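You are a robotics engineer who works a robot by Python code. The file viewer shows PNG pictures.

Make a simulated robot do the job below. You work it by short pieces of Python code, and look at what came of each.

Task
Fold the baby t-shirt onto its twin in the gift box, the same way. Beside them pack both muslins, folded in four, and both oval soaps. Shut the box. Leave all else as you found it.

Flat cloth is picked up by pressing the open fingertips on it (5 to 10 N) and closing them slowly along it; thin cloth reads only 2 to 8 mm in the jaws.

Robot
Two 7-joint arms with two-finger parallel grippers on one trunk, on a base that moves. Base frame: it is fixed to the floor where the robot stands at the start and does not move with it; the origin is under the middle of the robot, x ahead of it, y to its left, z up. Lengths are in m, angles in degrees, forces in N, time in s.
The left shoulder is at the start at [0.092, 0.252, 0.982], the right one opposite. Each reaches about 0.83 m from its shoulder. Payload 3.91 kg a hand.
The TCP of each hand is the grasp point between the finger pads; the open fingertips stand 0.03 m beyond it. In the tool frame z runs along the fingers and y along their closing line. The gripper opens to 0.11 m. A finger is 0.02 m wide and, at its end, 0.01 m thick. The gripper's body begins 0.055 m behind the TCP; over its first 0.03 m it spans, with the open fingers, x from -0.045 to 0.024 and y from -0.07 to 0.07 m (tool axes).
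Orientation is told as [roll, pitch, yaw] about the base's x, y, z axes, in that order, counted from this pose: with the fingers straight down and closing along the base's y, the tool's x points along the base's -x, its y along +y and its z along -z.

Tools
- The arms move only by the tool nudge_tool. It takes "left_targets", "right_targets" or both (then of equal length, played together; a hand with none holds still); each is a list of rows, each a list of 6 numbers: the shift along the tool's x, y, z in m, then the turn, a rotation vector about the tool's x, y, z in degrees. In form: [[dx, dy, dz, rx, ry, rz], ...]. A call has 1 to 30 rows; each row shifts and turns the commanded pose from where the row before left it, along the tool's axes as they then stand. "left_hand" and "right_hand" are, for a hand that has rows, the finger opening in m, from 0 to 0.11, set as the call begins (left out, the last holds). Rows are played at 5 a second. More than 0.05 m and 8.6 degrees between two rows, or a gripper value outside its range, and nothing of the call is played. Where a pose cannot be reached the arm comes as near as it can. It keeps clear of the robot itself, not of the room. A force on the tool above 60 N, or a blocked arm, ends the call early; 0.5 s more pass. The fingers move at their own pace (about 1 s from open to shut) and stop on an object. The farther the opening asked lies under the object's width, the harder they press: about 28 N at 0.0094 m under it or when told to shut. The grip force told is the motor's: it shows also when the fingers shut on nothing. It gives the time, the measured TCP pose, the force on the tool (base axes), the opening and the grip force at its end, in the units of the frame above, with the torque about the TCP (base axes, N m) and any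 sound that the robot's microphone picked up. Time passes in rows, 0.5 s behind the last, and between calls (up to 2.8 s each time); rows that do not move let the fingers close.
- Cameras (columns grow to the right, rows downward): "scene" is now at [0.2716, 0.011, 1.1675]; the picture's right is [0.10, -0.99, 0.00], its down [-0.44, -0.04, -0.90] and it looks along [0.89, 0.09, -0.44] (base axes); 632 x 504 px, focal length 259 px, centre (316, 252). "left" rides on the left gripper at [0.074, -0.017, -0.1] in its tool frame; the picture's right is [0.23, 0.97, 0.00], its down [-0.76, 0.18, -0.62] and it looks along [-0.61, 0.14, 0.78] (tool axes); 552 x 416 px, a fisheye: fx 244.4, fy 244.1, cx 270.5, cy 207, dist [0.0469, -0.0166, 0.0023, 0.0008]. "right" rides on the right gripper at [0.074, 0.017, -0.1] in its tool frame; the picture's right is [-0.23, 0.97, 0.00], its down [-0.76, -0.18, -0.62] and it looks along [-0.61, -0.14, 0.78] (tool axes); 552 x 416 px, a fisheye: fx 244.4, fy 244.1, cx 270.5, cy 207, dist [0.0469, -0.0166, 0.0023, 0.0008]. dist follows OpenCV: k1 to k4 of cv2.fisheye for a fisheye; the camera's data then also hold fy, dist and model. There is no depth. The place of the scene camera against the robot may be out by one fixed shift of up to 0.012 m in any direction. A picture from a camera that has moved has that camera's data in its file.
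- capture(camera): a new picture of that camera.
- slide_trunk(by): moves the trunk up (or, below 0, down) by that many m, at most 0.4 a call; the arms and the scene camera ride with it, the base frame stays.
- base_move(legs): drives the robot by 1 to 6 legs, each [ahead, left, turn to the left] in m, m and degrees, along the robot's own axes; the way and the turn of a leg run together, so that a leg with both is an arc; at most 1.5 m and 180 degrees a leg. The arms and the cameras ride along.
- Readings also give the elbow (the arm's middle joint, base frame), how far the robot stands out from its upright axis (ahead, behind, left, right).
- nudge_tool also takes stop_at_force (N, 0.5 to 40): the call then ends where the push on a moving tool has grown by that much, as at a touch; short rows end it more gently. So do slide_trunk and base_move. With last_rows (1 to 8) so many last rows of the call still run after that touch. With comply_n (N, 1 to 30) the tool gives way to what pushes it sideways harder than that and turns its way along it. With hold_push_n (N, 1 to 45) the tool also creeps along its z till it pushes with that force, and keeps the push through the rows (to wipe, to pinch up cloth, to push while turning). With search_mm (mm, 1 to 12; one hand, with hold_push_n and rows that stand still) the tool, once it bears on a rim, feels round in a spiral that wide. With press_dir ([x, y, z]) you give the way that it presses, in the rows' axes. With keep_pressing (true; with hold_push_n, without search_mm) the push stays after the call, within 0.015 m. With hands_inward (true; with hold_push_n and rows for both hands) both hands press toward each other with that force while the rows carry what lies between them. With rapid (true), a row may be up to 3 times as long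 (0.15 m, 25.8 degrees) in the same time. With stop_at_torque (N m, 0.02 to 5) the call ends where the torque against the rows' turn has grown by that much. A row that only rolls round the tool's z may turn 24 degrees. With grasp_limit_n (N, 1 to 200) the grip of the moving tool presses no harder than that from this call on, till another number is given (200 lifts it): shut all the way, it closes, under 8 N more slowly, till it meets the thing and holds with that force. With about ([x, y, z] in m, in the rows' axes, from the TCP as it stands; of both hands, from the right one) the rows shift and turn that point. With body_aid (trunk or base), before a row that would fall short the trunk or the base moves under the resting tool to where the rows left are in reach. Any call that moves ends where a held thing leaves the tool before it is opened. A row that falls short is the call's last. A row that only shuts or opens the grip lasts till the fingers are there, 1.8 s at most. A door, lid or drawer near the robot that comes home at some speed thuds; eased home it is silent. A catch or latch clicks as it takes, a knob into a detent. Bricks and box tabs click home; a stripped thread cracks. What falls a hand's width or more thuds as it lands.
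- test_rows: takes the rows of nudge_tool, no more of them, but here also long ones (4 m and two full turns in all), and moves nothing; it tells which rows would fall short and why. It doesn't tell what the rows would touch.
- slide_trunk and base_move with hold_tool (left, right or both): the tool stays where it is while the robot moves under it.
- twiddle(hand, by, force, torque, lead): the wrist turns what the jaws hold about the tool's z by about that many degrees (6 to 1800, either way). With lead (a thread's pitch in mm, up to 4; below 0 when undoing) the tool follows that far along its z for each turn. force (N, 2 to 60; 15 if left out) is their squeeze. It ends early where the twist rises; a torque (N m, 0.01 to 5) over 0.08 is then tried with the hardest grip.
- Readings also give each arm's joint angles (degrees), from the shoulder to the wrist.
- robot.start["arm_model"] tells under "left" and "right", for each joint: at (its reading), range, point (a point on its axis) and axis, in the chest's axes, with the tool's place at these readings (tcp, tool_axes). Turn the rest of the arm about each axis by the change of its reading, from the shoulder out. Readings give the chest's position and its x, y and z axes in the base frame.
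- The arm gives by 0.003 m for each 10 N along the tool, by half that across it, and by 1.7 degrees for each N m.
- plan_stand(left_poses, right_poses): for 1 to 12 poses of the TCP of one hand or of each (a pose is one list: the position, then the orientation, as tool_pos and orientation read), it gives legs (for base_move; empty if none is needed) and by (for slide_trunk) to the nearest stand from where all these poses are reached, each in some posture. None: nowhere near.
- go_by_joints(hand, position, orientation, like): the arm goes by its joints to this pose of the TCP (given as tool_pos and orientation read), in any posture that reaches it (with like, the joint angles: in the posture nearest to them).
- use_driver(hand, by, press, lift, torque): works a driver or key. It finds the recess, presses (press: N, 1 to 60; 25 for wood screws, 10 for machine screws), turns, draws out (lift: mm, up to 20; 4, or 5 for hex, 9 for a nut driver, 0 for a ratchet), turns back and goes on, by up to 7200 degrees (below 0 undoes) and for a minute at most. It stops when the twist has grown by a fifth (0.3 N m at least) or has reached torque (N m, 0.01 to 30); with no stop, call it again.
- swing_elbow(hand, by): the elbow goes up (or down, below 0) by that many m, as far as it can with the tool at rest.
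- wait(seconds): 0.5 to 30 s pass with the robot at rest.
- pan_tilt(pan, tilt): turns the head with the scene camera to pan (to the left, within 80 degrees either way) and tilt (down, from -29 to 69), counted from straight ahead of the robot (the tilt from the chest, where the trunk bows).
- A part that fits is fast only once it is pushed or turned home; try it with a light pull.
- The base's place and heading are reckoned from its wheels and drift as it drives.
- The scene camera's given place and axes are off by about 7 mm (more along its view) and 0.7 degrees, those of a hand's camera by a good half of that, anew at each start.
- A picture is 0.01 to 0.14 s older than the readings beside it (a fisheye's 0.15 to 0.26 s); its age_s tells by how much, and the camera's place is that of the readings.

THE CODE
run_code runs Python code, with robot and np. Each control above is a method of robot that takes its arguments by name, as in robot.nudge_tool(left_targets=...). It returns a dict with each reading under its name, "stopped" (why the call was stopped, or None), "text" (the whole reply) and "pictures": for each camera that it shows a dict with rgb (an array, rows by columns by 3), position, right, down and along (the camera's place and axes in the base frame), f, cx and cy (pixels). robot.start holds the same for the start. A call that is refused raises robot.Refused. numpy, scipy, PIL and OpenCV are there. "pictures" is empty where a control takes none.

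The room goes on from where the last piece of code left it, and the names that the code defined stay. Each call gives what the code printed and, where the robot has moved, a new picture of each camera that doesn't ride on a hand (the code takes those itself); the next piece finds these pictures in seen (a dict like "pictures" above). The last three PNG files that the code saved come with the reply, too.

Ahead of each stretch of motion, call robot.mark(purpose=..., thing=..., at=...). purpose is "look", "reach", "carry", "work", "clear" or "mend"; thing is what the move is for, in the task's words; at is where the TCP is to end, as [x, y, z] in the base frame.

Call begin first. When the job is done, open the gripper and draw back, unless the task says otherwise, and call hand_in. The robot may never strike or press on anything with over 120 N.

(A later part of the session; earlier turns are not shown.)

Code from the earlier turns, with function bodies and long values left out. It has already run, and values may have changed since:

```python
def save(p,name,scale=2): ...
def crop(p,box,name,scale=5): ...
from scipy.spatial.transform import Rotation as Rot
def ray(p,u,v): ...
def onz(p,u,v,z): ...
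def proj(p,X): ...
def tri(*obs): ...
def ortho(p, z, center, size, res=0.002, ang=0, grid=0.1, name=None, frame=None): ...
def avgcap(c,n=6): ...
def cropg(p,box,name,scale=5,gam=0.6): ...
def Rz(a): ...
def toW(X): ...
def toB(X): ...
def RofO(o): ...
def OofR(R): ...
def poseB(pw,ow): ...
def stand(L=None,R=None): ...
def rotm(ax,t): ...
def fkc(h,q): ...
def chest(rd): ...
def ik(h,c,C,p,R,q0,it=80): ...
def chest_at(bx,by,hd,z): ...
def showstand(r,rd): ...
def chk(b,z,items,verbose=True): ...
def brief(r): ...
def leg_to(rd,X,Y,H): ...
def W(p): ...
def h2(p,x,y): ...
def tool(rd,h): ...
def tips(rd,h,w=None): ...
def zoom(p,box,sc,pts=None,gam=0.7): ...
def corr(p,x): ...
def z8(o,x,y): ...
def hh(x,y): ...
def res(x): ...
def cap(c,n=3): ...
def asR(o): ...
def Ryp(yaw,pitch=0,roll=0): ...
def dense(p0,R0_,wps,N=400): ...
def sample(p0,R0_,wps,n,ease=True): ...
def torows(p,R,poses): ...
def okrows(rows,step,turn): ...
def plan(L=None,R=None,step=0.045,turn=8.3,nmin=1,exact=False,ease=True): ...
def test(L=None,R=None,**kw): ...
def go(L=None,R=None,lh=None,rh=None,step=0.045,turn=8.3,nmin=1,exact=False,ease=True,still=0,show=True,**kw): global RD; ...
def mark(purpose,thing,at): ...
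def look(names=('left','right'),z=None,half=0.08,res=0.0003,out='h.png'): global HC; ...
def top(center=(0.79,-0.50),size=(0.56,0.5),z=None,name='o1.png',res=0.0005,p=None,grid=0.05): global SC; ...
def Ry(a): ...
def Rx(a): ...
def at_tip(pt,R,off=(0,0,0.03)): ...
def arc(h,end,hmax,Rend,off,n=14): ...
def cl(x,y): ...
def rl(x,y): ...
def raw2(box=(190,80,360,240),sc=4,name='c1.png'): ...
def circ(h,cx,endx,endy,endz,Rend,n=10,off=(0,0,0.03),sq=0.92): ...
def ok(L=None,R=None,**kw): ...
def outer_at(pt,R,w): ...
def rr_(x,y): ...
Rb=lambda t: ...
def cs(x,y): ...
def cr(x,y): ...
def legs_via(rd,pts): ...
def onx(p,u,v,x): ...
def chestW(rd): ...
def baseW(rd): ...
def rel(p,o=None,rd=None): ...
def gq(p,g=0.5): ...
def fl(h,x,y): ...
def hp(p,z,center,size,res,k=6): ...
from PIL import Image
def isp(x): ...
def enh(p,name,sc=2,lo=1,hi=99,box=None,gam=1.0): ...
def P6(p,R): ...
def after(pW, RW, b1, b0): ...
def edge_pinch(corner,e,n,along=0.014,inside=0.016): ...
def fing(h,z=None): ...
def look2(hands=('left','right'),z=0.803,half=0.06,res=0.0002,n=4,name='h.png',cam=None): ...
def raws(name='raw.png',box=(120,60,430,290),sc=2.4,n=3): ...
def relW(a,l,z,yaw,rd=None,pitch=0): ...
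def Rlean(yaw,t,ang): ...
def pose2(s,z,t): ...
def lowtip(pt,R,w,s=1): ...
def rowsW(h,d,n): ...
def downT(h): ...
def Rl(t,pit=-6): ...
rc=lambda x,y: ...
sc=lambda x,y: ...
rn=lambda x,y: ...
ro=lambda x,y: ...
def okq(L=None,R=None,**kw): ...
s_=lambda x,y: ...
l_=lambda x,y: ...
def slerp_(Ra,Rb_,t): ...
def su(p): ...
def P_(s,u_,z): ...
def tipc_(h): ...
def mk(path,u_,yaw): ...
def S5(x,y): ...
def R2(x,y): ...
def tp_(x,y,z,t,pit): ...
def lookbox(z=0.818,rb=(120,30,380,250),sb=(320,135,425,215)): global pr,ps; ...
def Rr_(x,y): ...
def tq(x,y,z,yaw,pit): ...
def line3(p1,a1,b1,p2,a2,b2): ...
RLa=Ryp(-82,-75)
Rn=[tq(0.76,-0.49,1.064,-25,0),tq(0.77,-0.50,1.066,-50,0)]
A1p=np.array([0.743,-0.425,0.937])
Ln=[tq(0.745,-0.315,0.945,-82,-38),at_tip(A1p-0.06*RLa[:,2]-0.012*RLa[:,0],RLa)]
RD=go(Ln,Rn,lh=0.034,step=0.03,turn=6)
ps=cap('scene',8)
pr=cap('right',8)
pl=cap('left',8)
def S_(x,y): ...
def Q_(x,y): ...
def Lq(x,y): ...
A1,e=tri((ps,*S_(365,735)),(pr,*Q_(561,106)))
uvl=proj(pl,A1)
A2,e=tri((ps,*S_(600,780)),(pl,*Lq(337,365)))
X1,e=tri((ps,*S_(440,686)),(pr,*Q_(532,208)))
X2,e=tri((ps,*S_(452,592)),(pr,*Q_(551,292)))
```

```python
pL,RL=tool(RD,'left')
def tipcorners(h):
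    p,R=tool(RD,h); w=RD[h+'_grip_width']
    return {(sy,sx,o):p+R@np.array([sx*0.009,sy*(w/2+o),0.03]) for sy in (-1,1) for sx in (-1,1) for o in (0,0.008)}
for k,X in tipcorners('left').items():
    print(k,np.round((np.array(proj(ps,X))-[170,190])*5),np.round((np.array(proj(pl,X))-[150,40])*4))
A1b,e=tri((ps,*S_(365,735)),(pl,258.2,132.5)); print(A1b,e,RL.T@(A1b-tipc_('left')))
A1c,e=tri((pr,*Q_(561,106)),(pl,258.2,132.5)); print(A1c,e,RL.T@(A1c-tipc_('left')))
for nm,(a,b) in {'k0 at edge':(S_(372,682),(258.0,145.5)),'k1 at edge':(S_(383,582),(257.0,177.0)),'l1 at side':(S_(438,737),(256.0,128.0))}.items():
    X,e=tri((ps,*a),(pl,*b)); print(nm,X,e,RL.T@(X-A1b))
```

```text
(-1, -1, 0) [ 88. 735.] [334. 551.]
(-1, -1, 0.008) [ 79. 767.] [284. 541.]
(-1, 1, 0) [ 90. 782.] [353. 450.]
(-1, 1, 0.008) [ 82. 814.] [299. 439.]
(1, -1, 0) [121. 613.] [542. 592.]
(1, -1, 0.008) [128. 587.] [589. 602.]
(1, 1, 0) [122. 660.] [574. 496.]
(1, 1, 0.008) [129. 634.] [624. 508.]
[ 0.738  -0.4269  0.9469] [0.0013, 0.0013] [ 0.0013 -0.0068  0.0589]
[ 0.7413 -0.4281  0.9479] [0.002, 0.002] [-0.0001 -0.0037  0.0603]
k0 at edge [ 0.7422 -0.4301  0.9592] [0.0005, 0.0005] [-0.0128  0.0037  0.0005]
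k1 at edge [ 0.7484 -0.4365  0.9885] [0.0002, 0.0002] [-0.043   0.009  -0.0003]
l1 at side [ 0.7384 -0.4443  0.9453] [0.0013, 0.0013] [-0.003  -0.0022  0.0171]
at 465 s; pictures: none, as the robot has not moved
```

```python
Rg_=RL@Rot.from_rotvec([0,0,-8],degrees=True).as_matrix()
tgt=tipc_('left')+RL@np.array([-0.0125,-0.004,0.079])
mid=tipc_('left')+RL@np.array([-0.011,-0.004,0.045])
Lg=[at_tip(mid,Rg_),at_tip(tgt,Rg_)]
print(ok(Lg,None))
mark('mend','green muslin',Lg[-1][0])
RD=go(Lg,None,lh=0.026,step=0.02)
pl=cap('left',6); enh(pl,'l0.png',sc=4,box=(150,40,420,290),gam=0.8)
ps=cap('scene',6); enh(ps,'s0.png',sc=5,box=(170,190,380,400),gam=0.7)
```

```text
True
l W[ 0.7385 -0.4211  0.9629] o[-27.9 -73.  -53.2] F[ 0.   0.5 -0.1] w 0.0266 f 0.1
r W[ 0.7699 -0.5003  1.0955] o[ -0.2   0.  -49.9] F[-0.3  0.2 -0.5] w 0.0019 f 28.1
t 466.7 base W[ 0.3123 -0.5166] -0.4 chest z 1.056 stopped: None
left joints allow a turn about the tool's z of: [150.0, -240.0]
at 467 s; pictures: scene, l0.png, s0.png
```

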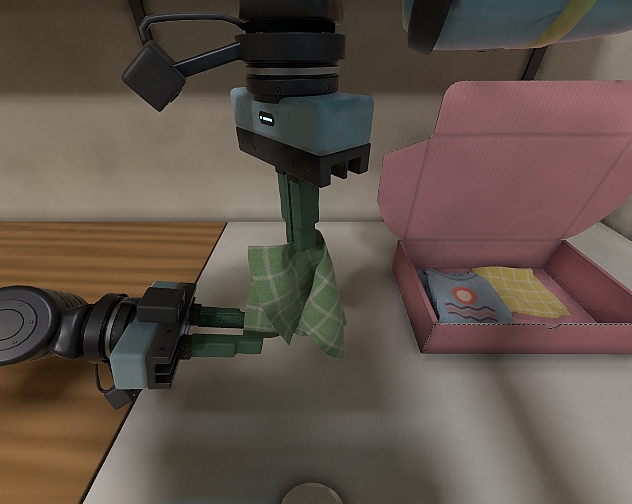

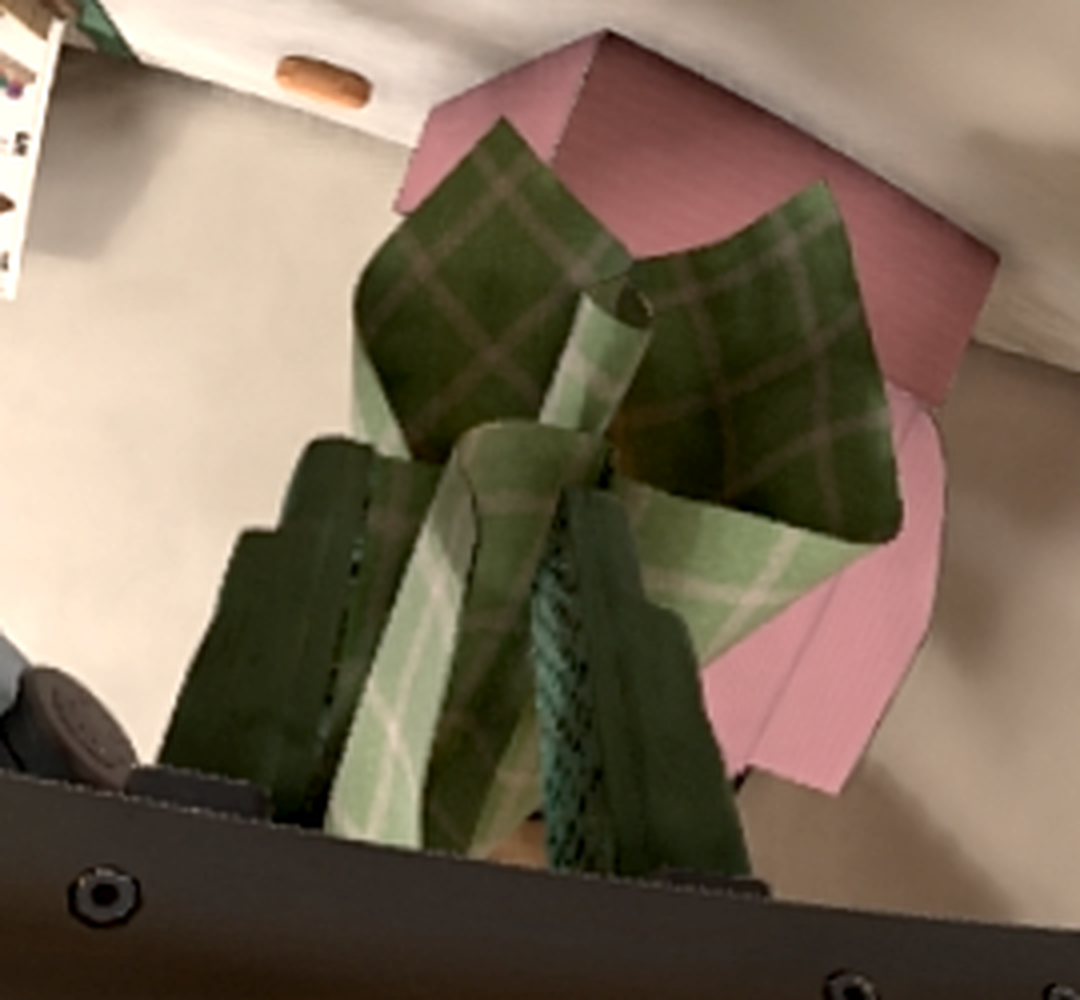

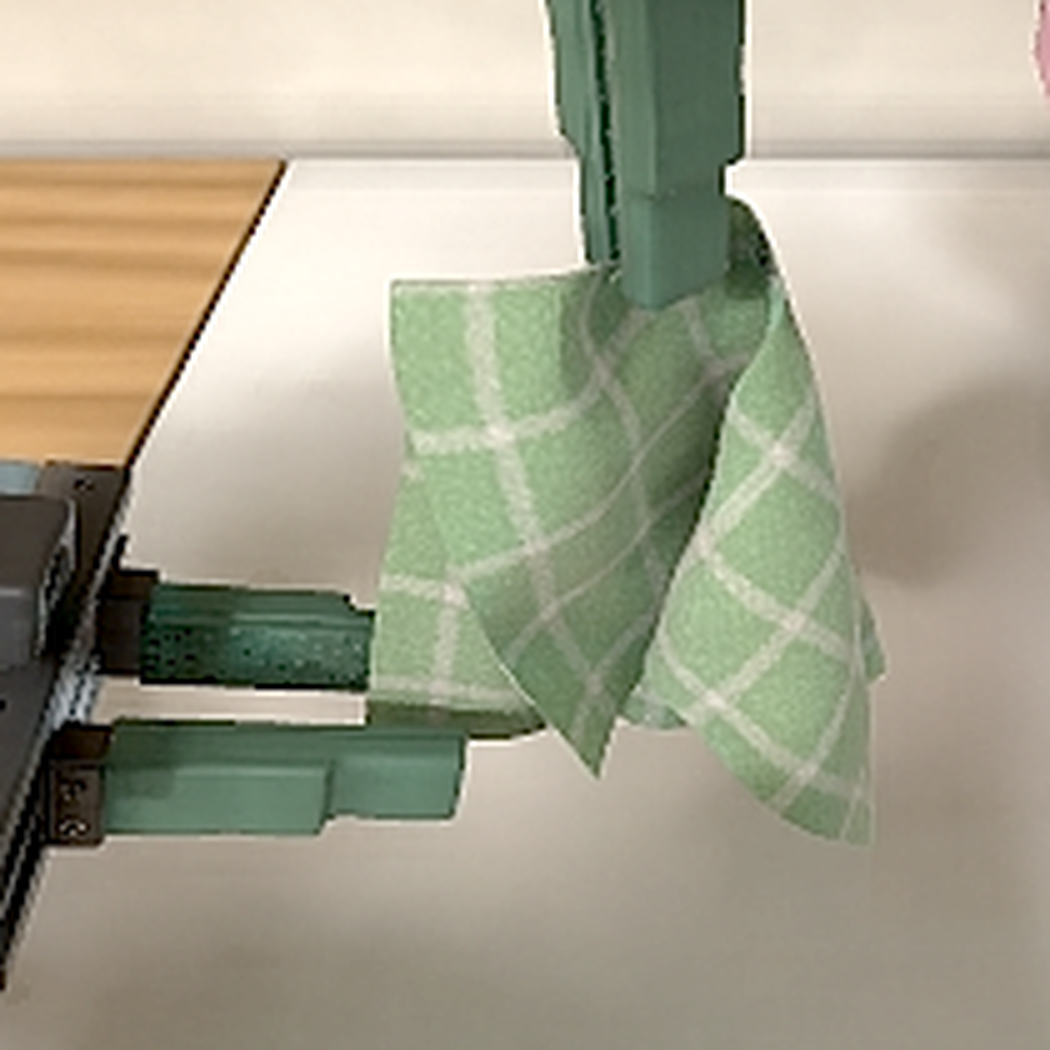

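```python
RD=robot.nudge_tool(left_targets=[[0]*6]*4,left_hand=0.0,grasp_limit_n=20); brief(RD)
pl=cap('left',4); enh(pl,'l0.png',sc=4,box=(150,40,420,290),gam=0.8)
tL0=tipc_('left'); print(tL0)
Lh=[tq(0.742,-0.44,0.975,-84,-68),tq(0.745,-0.42,1.04,-87,-42),tq(0.755,-0.42,1.12,-90,-12),tq(0.76,-0.44,1.19,-90,15)]
Rh=[tq(0.772,-0.535,1.055,-40,0),tq(0.775,-0.60,1.04,-5,-5),tq(0.77,-0.64,1.02,35,-12),tq(0.76,-0.64,1.0,70,-25)]
print(ok(Lh,Rh))
```

```text
l W[ 0.7387 -0.4213  0.9632] o[-27.9 -73.1 -53.2] F[-0.3  0.3  0. ] w 0.0017 f 16.9
r W[ 0.77   -0.5003  1.0955] o[ -0.1   0.  -49.9] F[-0.4  0.2 -0.4] w 0.0019 f 28.0
t 468.4 base W[ 0.3123 -0.5166] -0.4 chest z 1.056 stopped: None
left joints allow a turn about the tool's z of: [150.0, -240.0]
[ 0.7426 -0.45    0.9555]
left hand would fall short: row 19, 20 (row 19: joint 1, 6 at its end (1 is at the shoulder); short by 0.01 m and 3.0 degrees; the last pose is in reach with the trunk moved by 0.2 m; with body_aid the robot looks for a place from which the rows are in reach)
False
at 468 s; pictures: scene, l0.png
```

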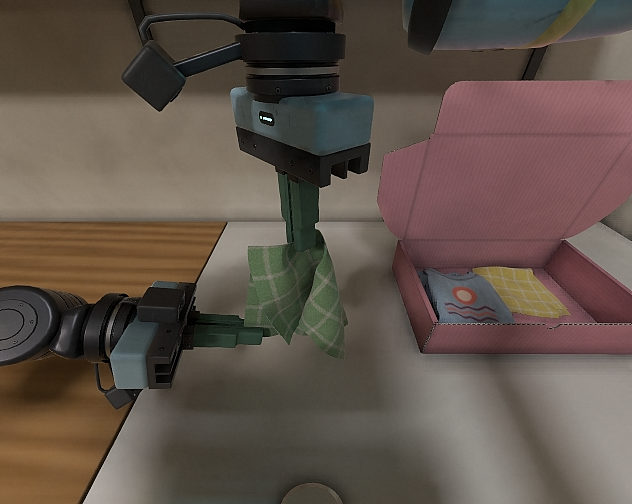

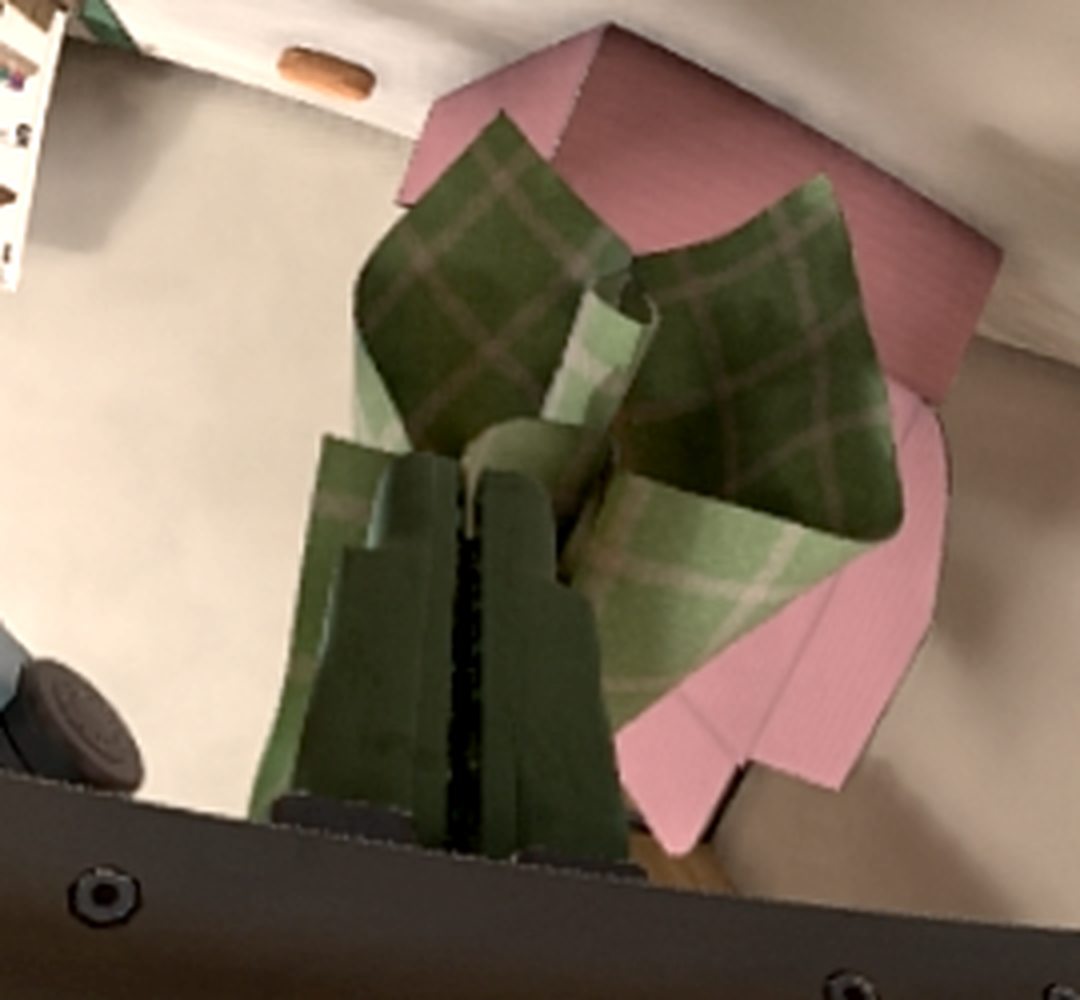

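```python
Lh=[tq(0.742,-0.442,0.968,-84,-70),tq(0.745,-0.42,1.03,-87,-45),tq(0.755,-0.415,1.11,-90,-18),tq(0.76,-0.42,1.172,-90,3)]
Rh=[tq(0.772,-0.525,1.052,-42,0),tq(0.775,-0.59,1.04,-5,-5),tq(0.765,-0.61,1.02,35,-14),tq(0.75,-0.60,1.0,75,-28)]
good=ok(Lh,Rh); print(good)
if good:
    mark('mend','green muslin',Lh[-1][0])
    RD=go(Lh,Rh,rh=0.04,step=0.03,turn=7)
    ps=cap('scene',8); enh(ps,'s.png',sc=3.5,box=(100,80,400,400),gam=0.7)
    pr=cap('right',8); enh(pr,'r.png',sc=2.2,gam=0.8)
    pl=cap('left',8); enh(pl,'l.png',sc=4,box=(150,40,420,290),gam=0.8)
```

```text
True
l W[ 0.7592 -0.4224  1.2014] o[  0.1   3.2 -89.7] F[ 0.3  0.3 -0.5] w 0.0017 f 16.7
r W[ 0.7455 -0.6137  1.0267] o[  0. -28.  75.] F[-0.   0.1  0.2] w 0.0399 f 0.0
t 473.9 base W[ 0.3122 -0.5166] -0.4 chest z 1.057 stopped: None
left joints allow a turn about the tool's z of: [150.0, -190.0]
right joints allow a turn about the tool's z of: [180.0, -180.0]
at 478 s; pictures: scene, s.png, r.png, l.png
```

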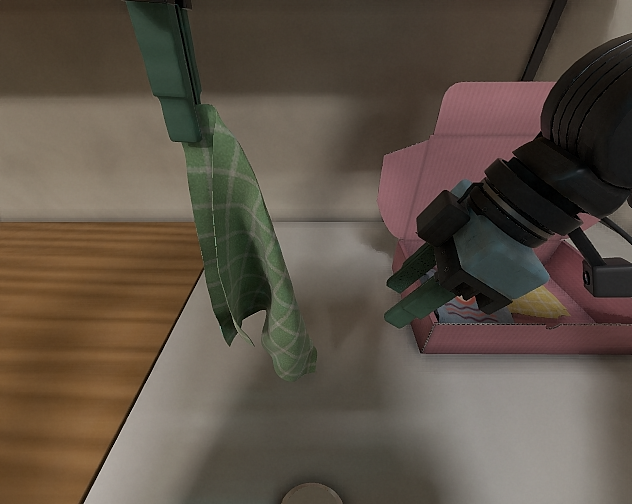

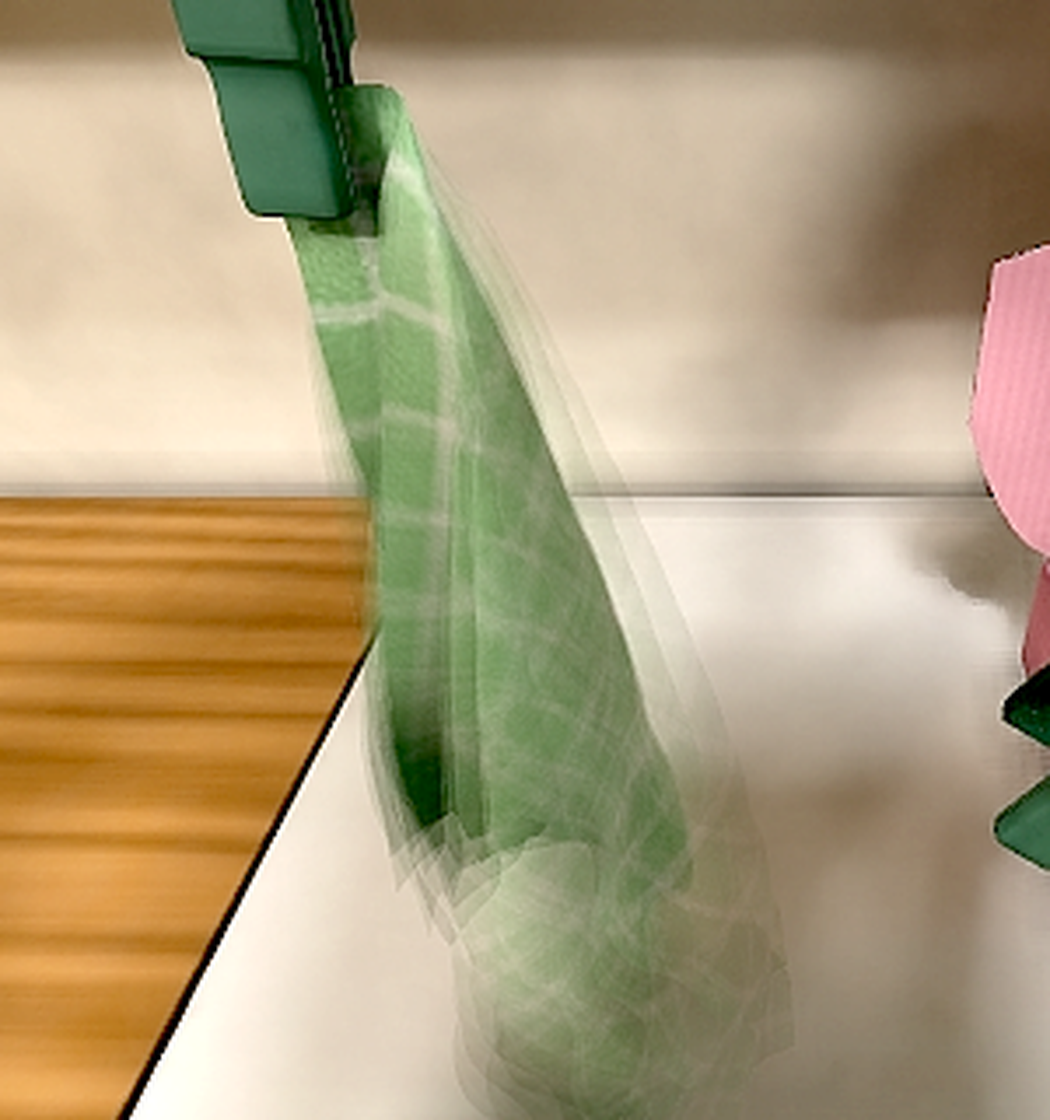

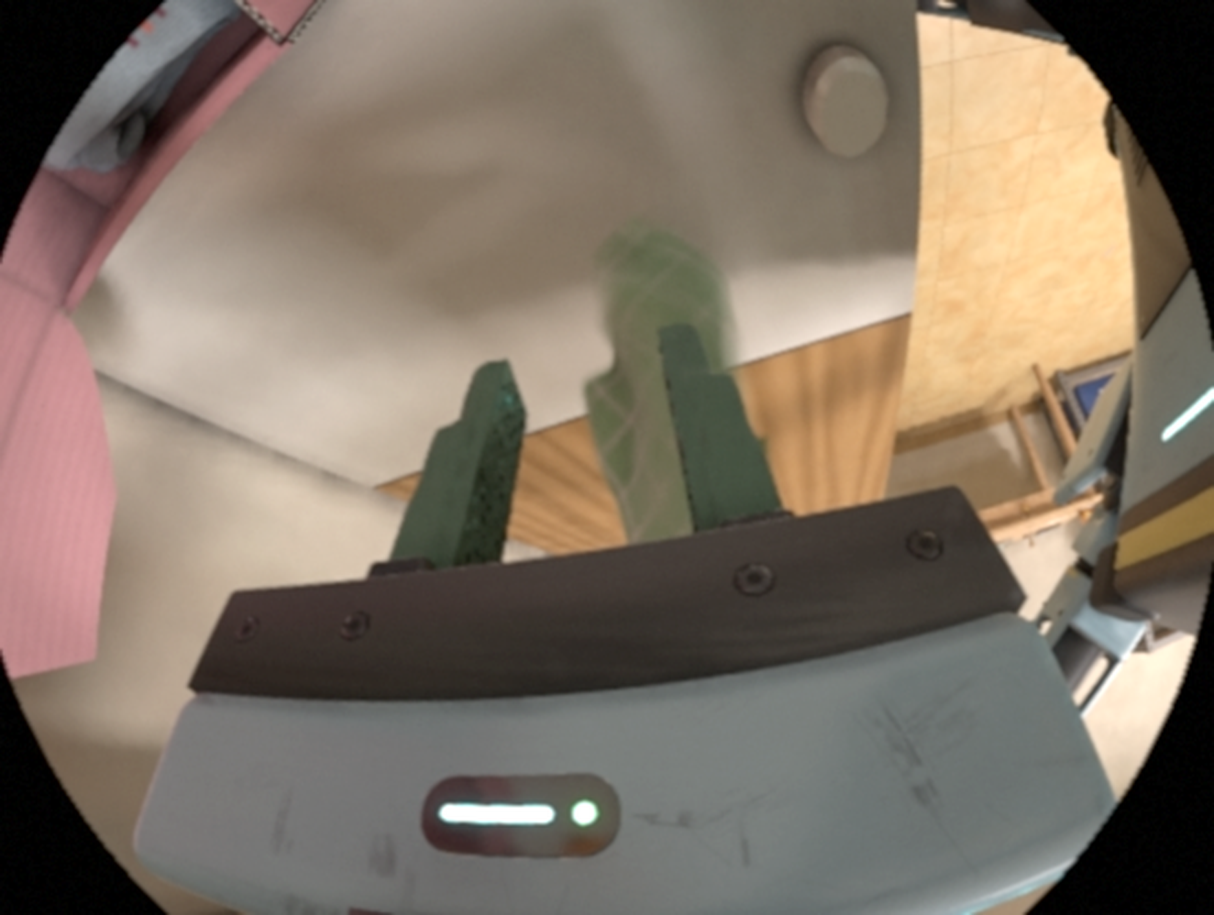

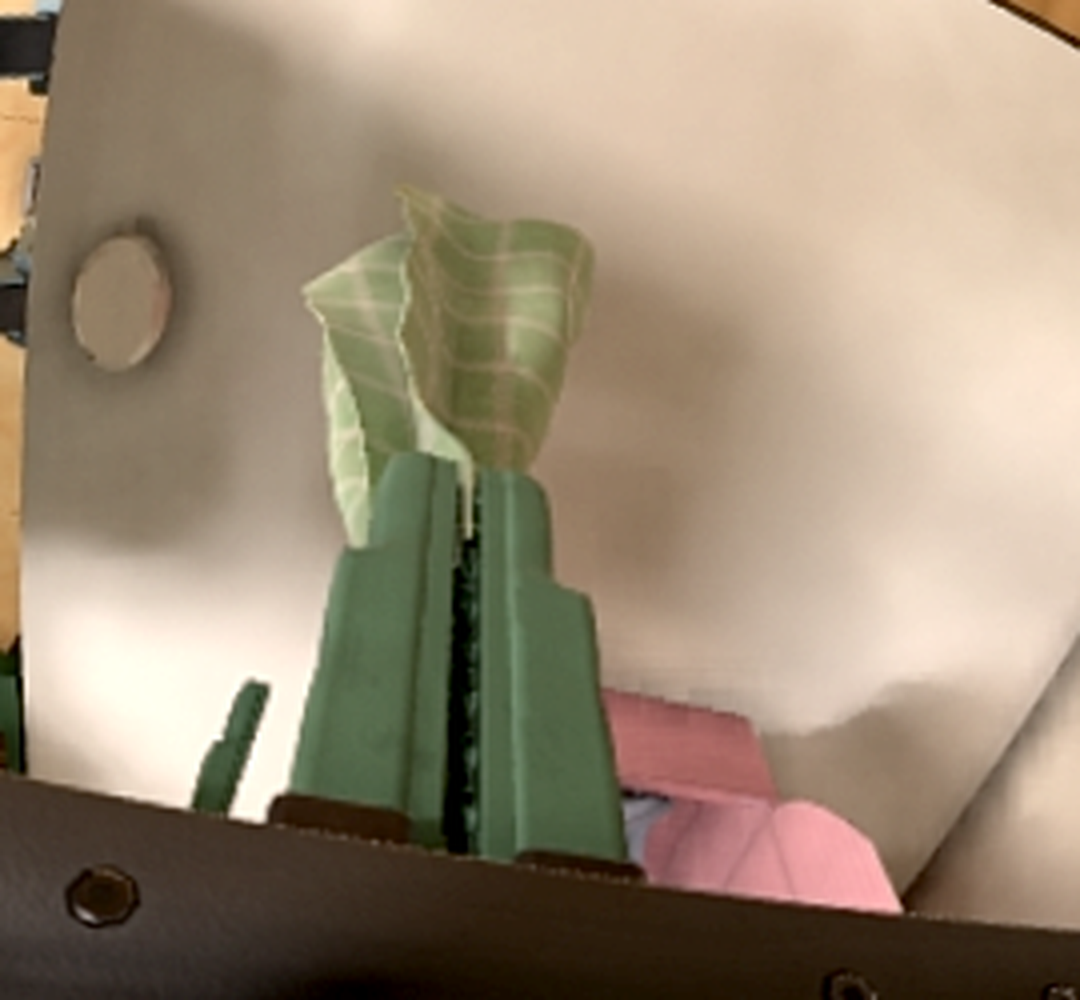

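```python
ps=cap('scene',6); enh(ps,'s.png',sc=4,box=(140,90,380,410),gam=0.7)
pr=cap('right',6); enh(pr,'r.png',sc=5,box=(220,70,400,270),gam=0.8)
pl=cap('left',6); enh(pl,'l.png',sc=8,box=(200,65,330,190),gam=0.8)
```

```text
at 478 s; pictures: s.png, r.png, l.png
```

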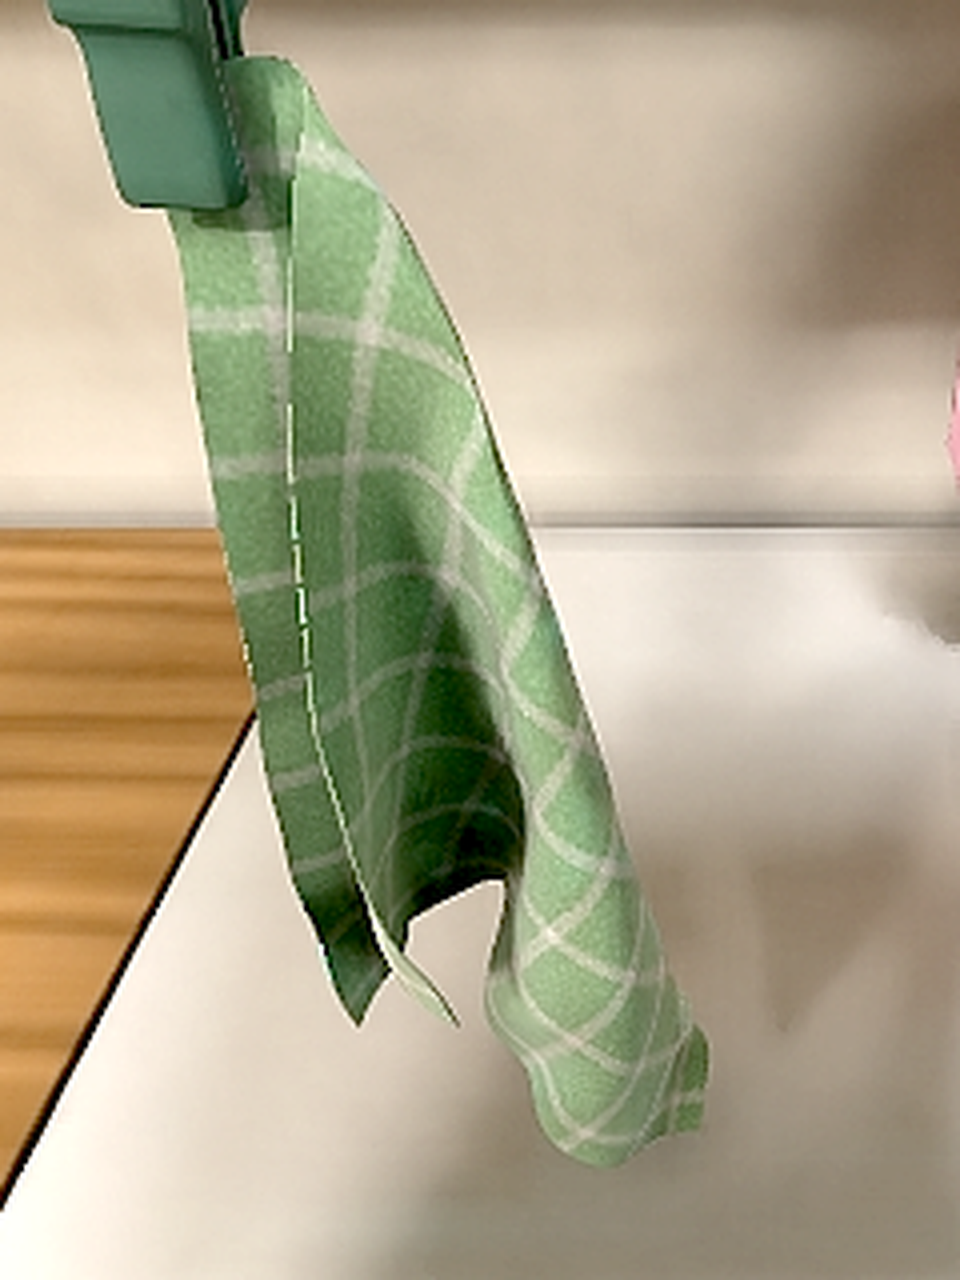

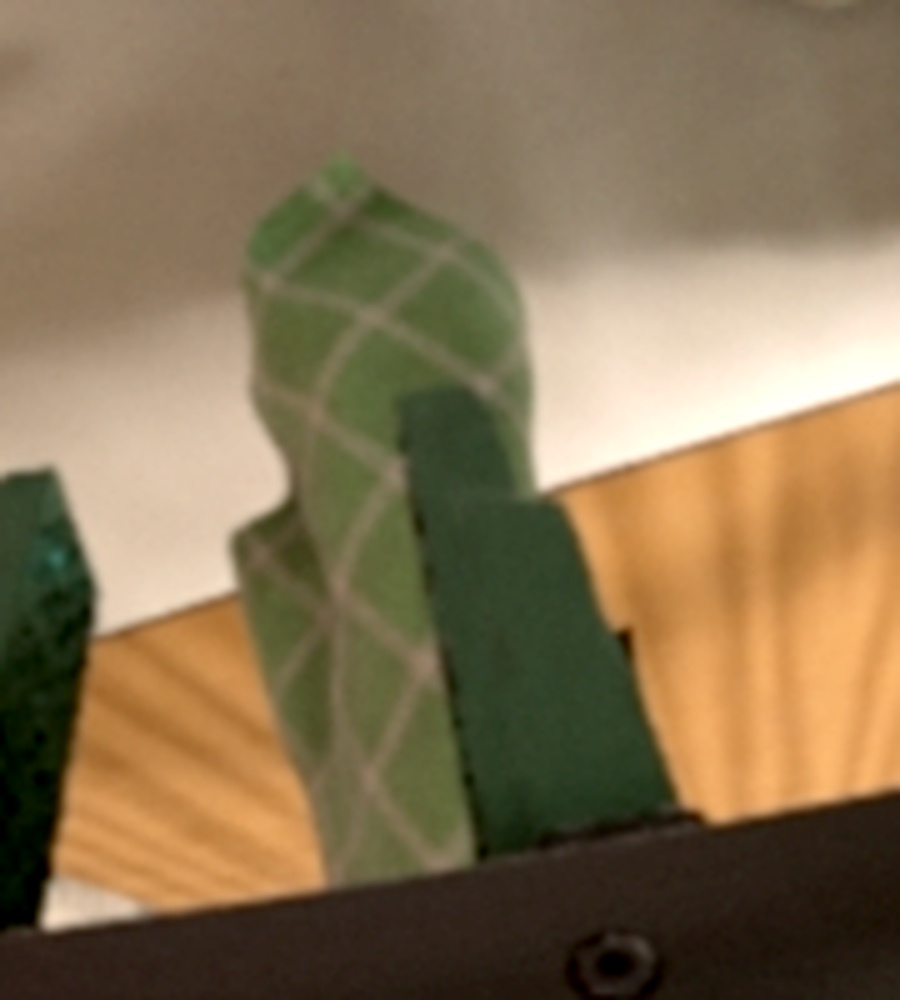

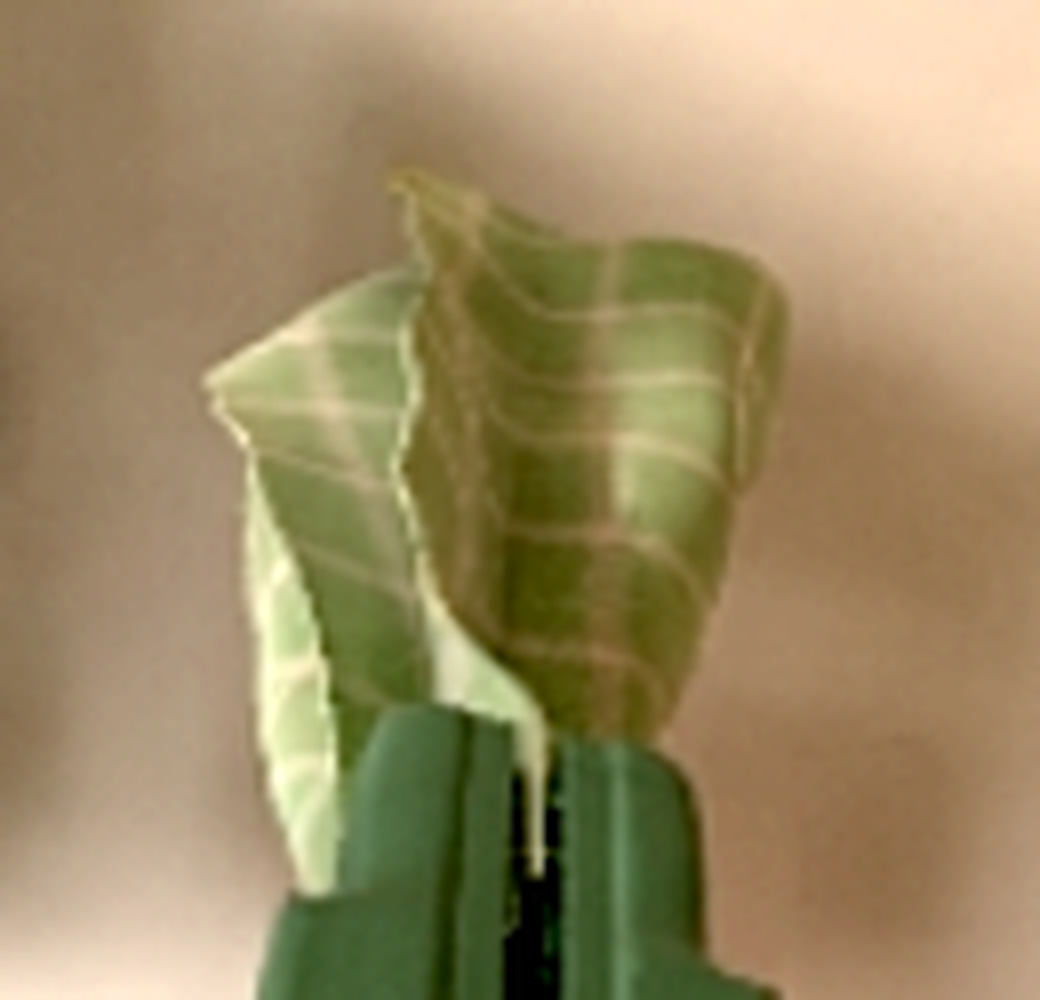

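```python
def S_(x,y): return (140+x/4,90+y/4)
def Lq(x,y): return (200+x/8,65+y/8)
for k,(a,b) in {'A2':(S_(460,1027),Lq(205,385)),'B1':(S_(358,1025),Lq(390,182))}.items():
    X,e=tri((ps,*a),(pl,*b)); print(k,X,e)
A2=tri((ps,*S_(460,1027)),(pl,*Lq(205,385)))[0]
print('side',line3(ps,S_(460,1027),S_(388,965),pl,Lq(205,385),Lq(370,280)))
print('edgeA',line3(ps,S_(460,1027),S_(395,945),pl,Lq(205,385),Lq(250,450)))
enh(ps,'s.png',sc=14,box=(205,285,285,360),gam=0.8)
print(tipc_('left'))
```

```text
A2 [ 0.7102 -0.4489  0.9679] [0.0008, 0.0008]
B1 [ 0.7321 -0.4108  0.9364] [0.0012, 0.0012]
side (array([ 0.6617,  0.5679, -0.4894]), np.float64(0.2072798726540771))
edgeA (array([-0.0487, -0.3185, -0.9467]), np.float64(0.995820954230432))
[ 0.7593 -0.4207  1.1714]
at 478 s; pictures: s.png
```

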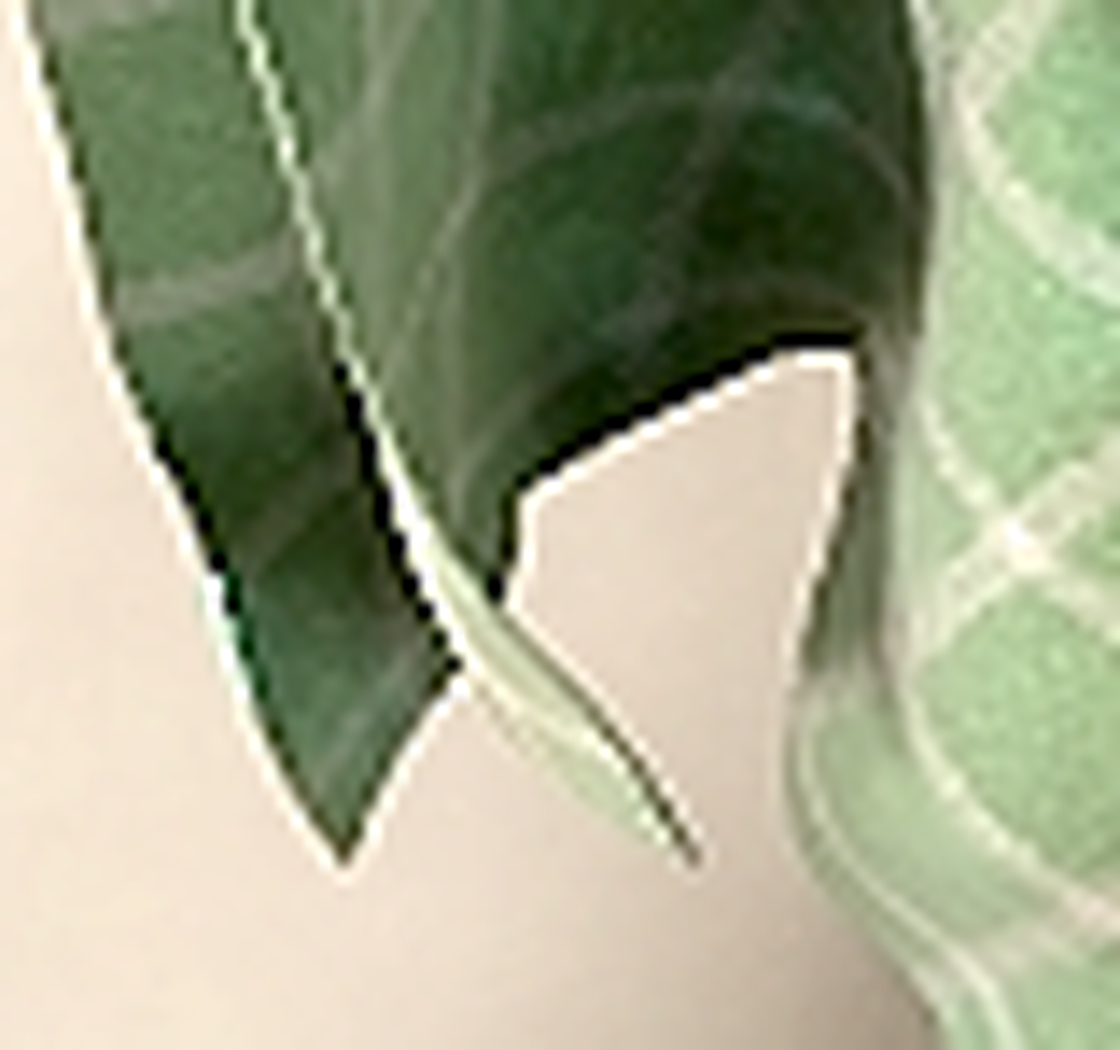

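```python
RRa_=Ryp(87,-72)
A2p=np.array([0.775,-0.525,0.967])
Lh=[tq(0.775,-0.445,1.172,-68,2),tq(0.79,-0.47,1.172,-45,0)]
Rh=[tq(0.76,-0.60,0.995,81,-50),at_tip(A2p-0.06*RRa_[:,2]-0.012*RRa_[:,0],RRa_)]
good=ok(Lh+[Lh[-1]],Rh+[at_tip(A2p+0.02*RRa_[:,2]-0.012*RRa_[:,0],RRa_)]); print(good,Rh[-1][0])
```

```text
True [ 0.7707 -0.6068  1.0062]
at 478 s; pictures: scene
```

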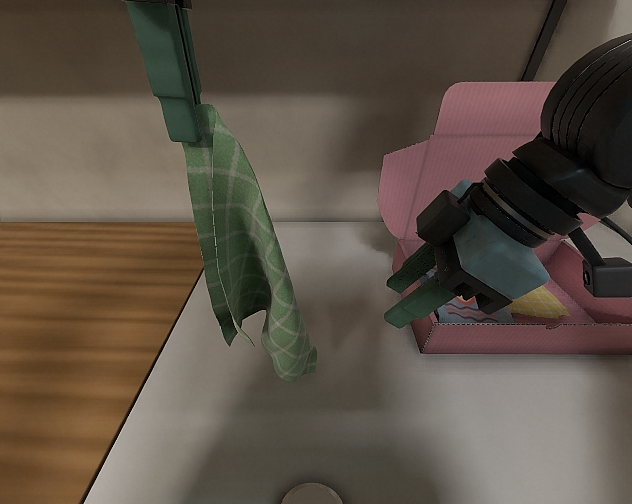

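```python
mark('mend','green muslin',Rh[-1][0])
RD=go(Lh,Rh,rh=0.03,step=0.012,turn=4)
RD=robot.wait(seconds=2.0)
ps=cap('scene',6); enh(ps,'s.png',sc=4,box=(200,90,440,410),gam=0.7)
pr=cap('right',6); enh(pr,'r.png',sc=4.5,box=(160,40,400,270),gam=0.8)
pl=cap('left',6); enh(pl,'l.png',sc=8,box=(200,65,330,190),gam=0.8)
print(toW(np.array(RD['right_elbow'])))
```

```text
l W[ 0.7907 -0.4702  1.2028] o[  0.1   0.1 -45. ] F[-0.   0.1 -0.2] w 0.0017 f 16.6
r W[ 0.7717 -0.6068  1.0064] o[ -0.  -71.9  86.6] F[-0.2  0.   0.1] w 0.0302 f 0.0
t 481.2 base W[ 0.3123 -0.5166] -0.4 chest z 1.057 stopped: None
left joints allow a turn about the tool's z of: [190.0, -150.0]
right joints allow a turn about the tool's z of: [240.0, -140.0]
[ 0.5878 -1.0309  0.99  ]
at 486 s; pictures: scene, s.png, r.png, l.png
```

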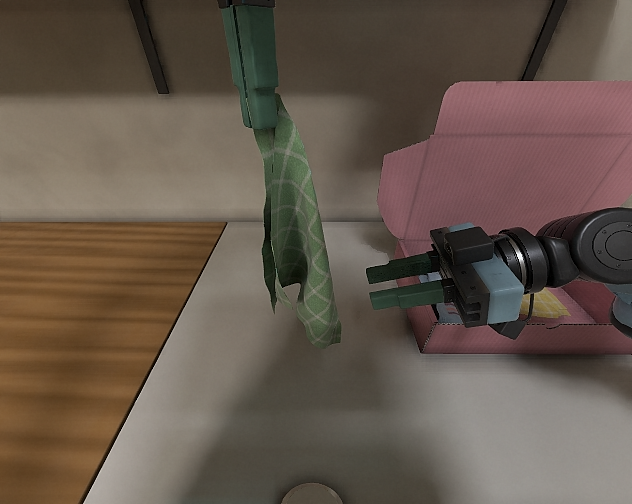

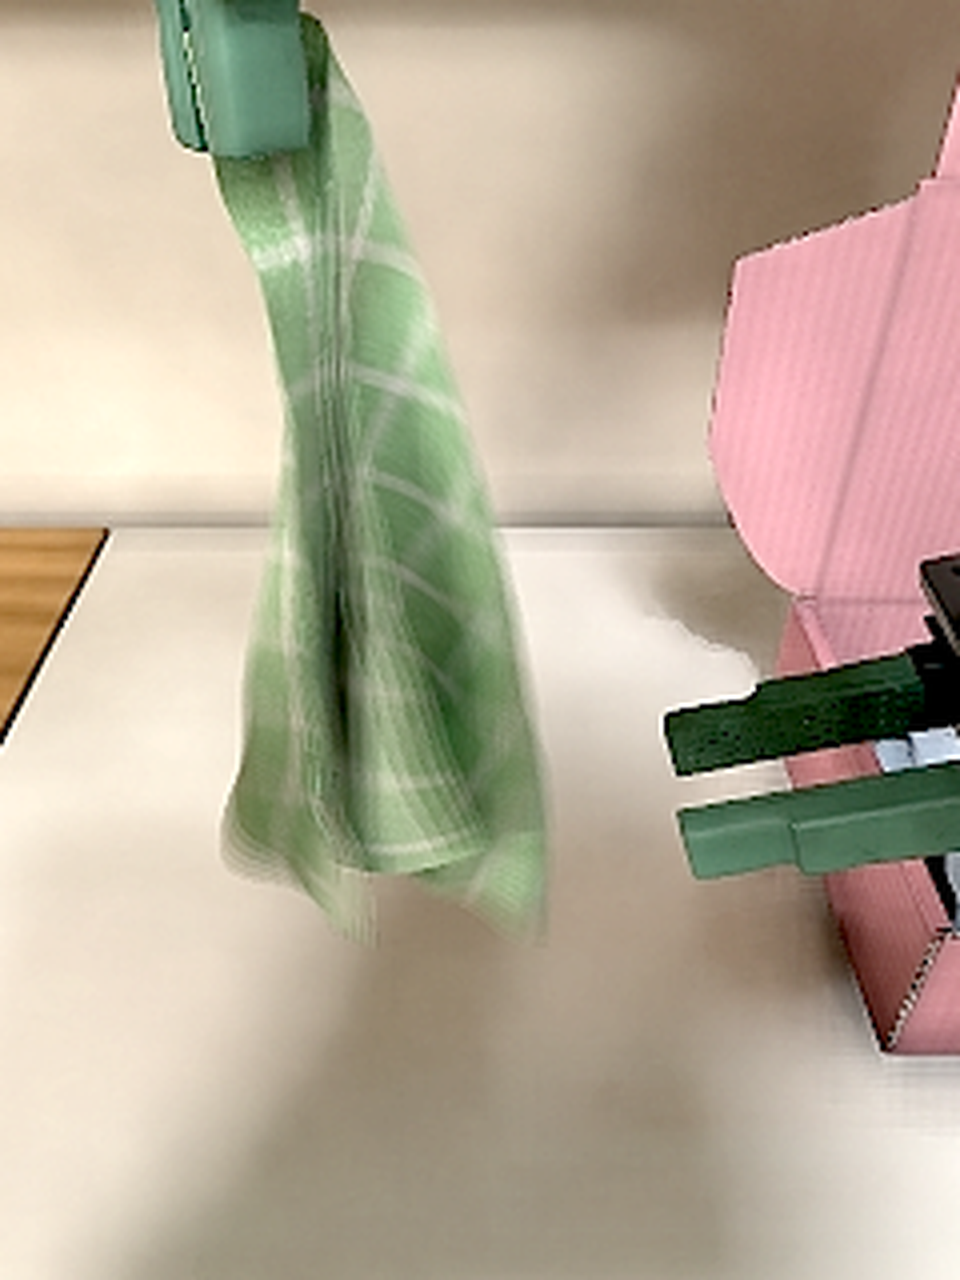

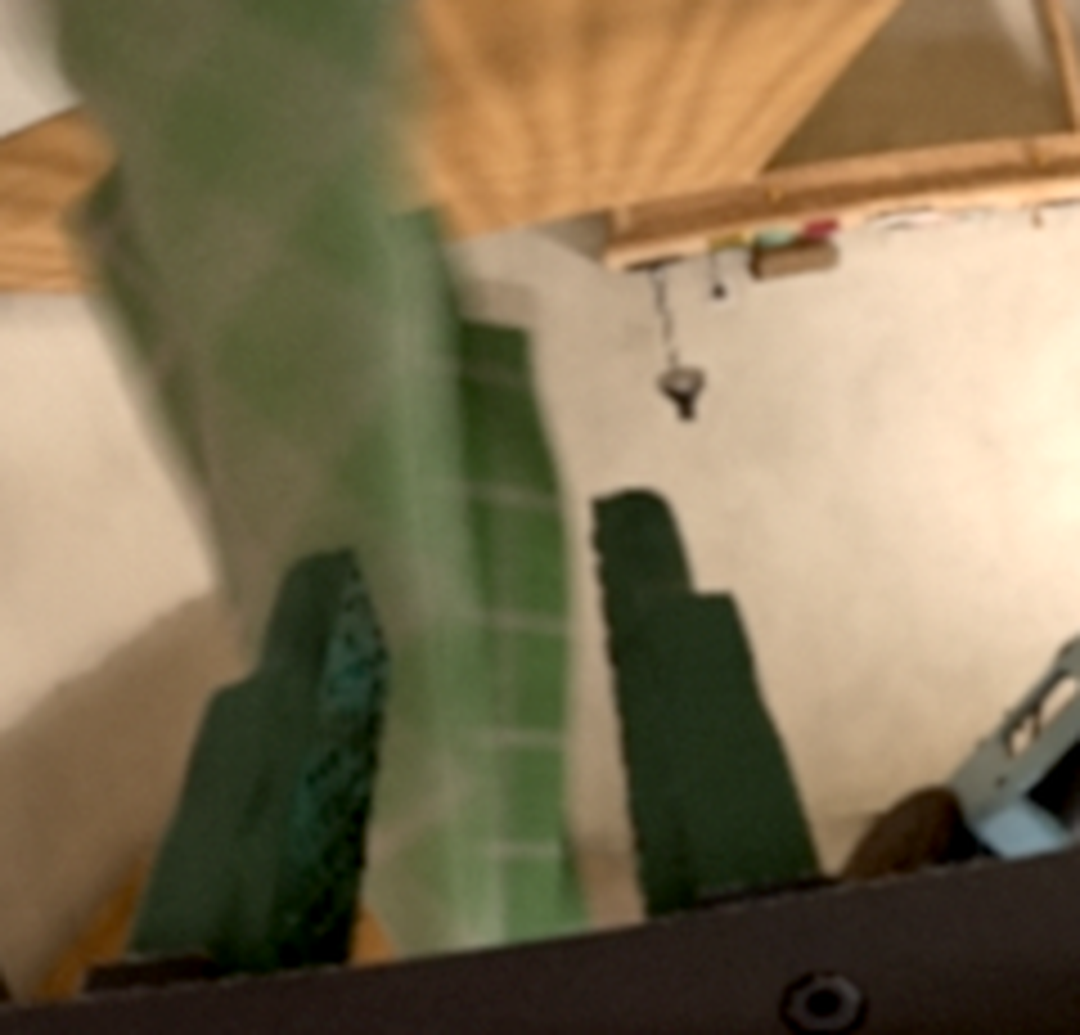

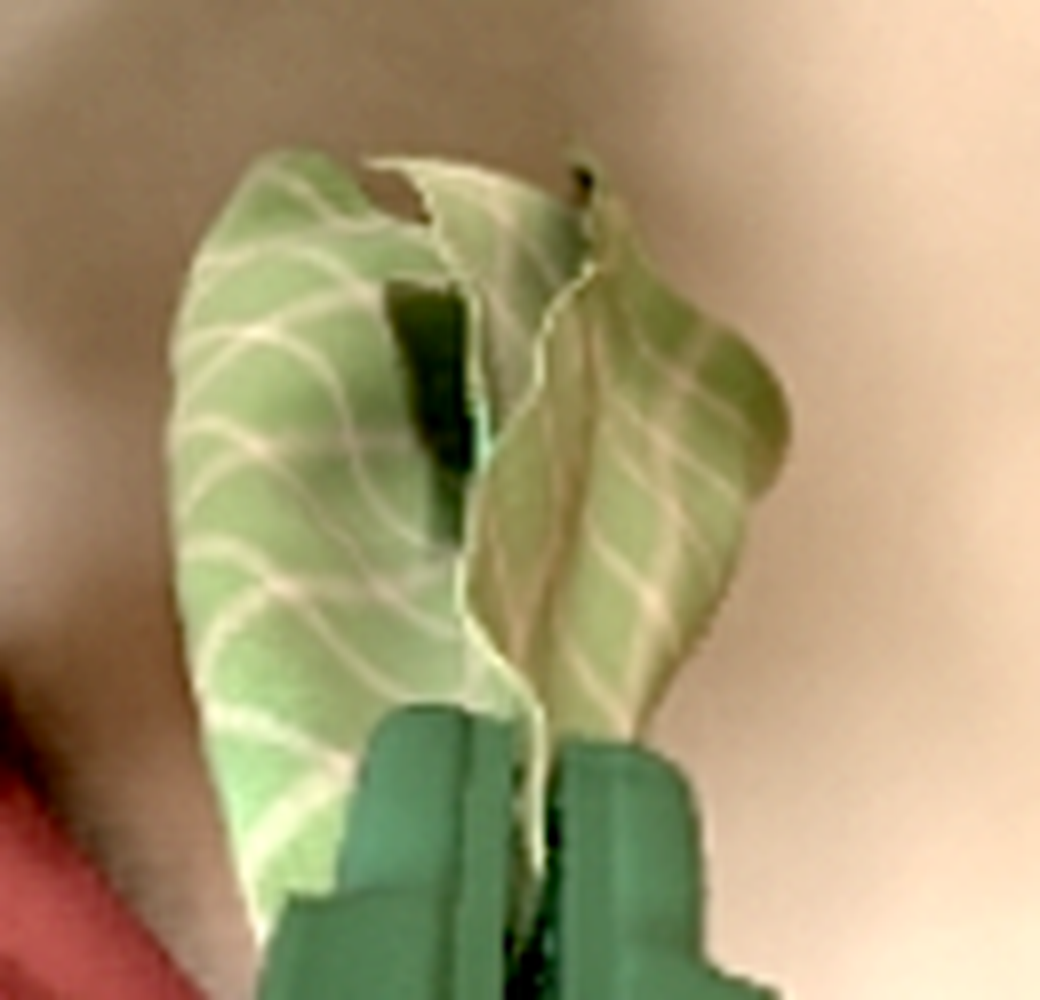

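```python
ims=[]
for i in range(4):
    p=cap('scene',1); ims.append(np.array(Image.fromarray(np.clip(p['rgb'],0,255).astype(np.uint8)[90:380,220:380]).resize((320,580),Image.LANCZOS)))
    RD2=robot.wait(seconds=0.5)
Image.fromarray(np.hstack(ims)).save('seq.png')
RD=RD2
```

```text
at 489 s; pictures: scene, seq.png
```

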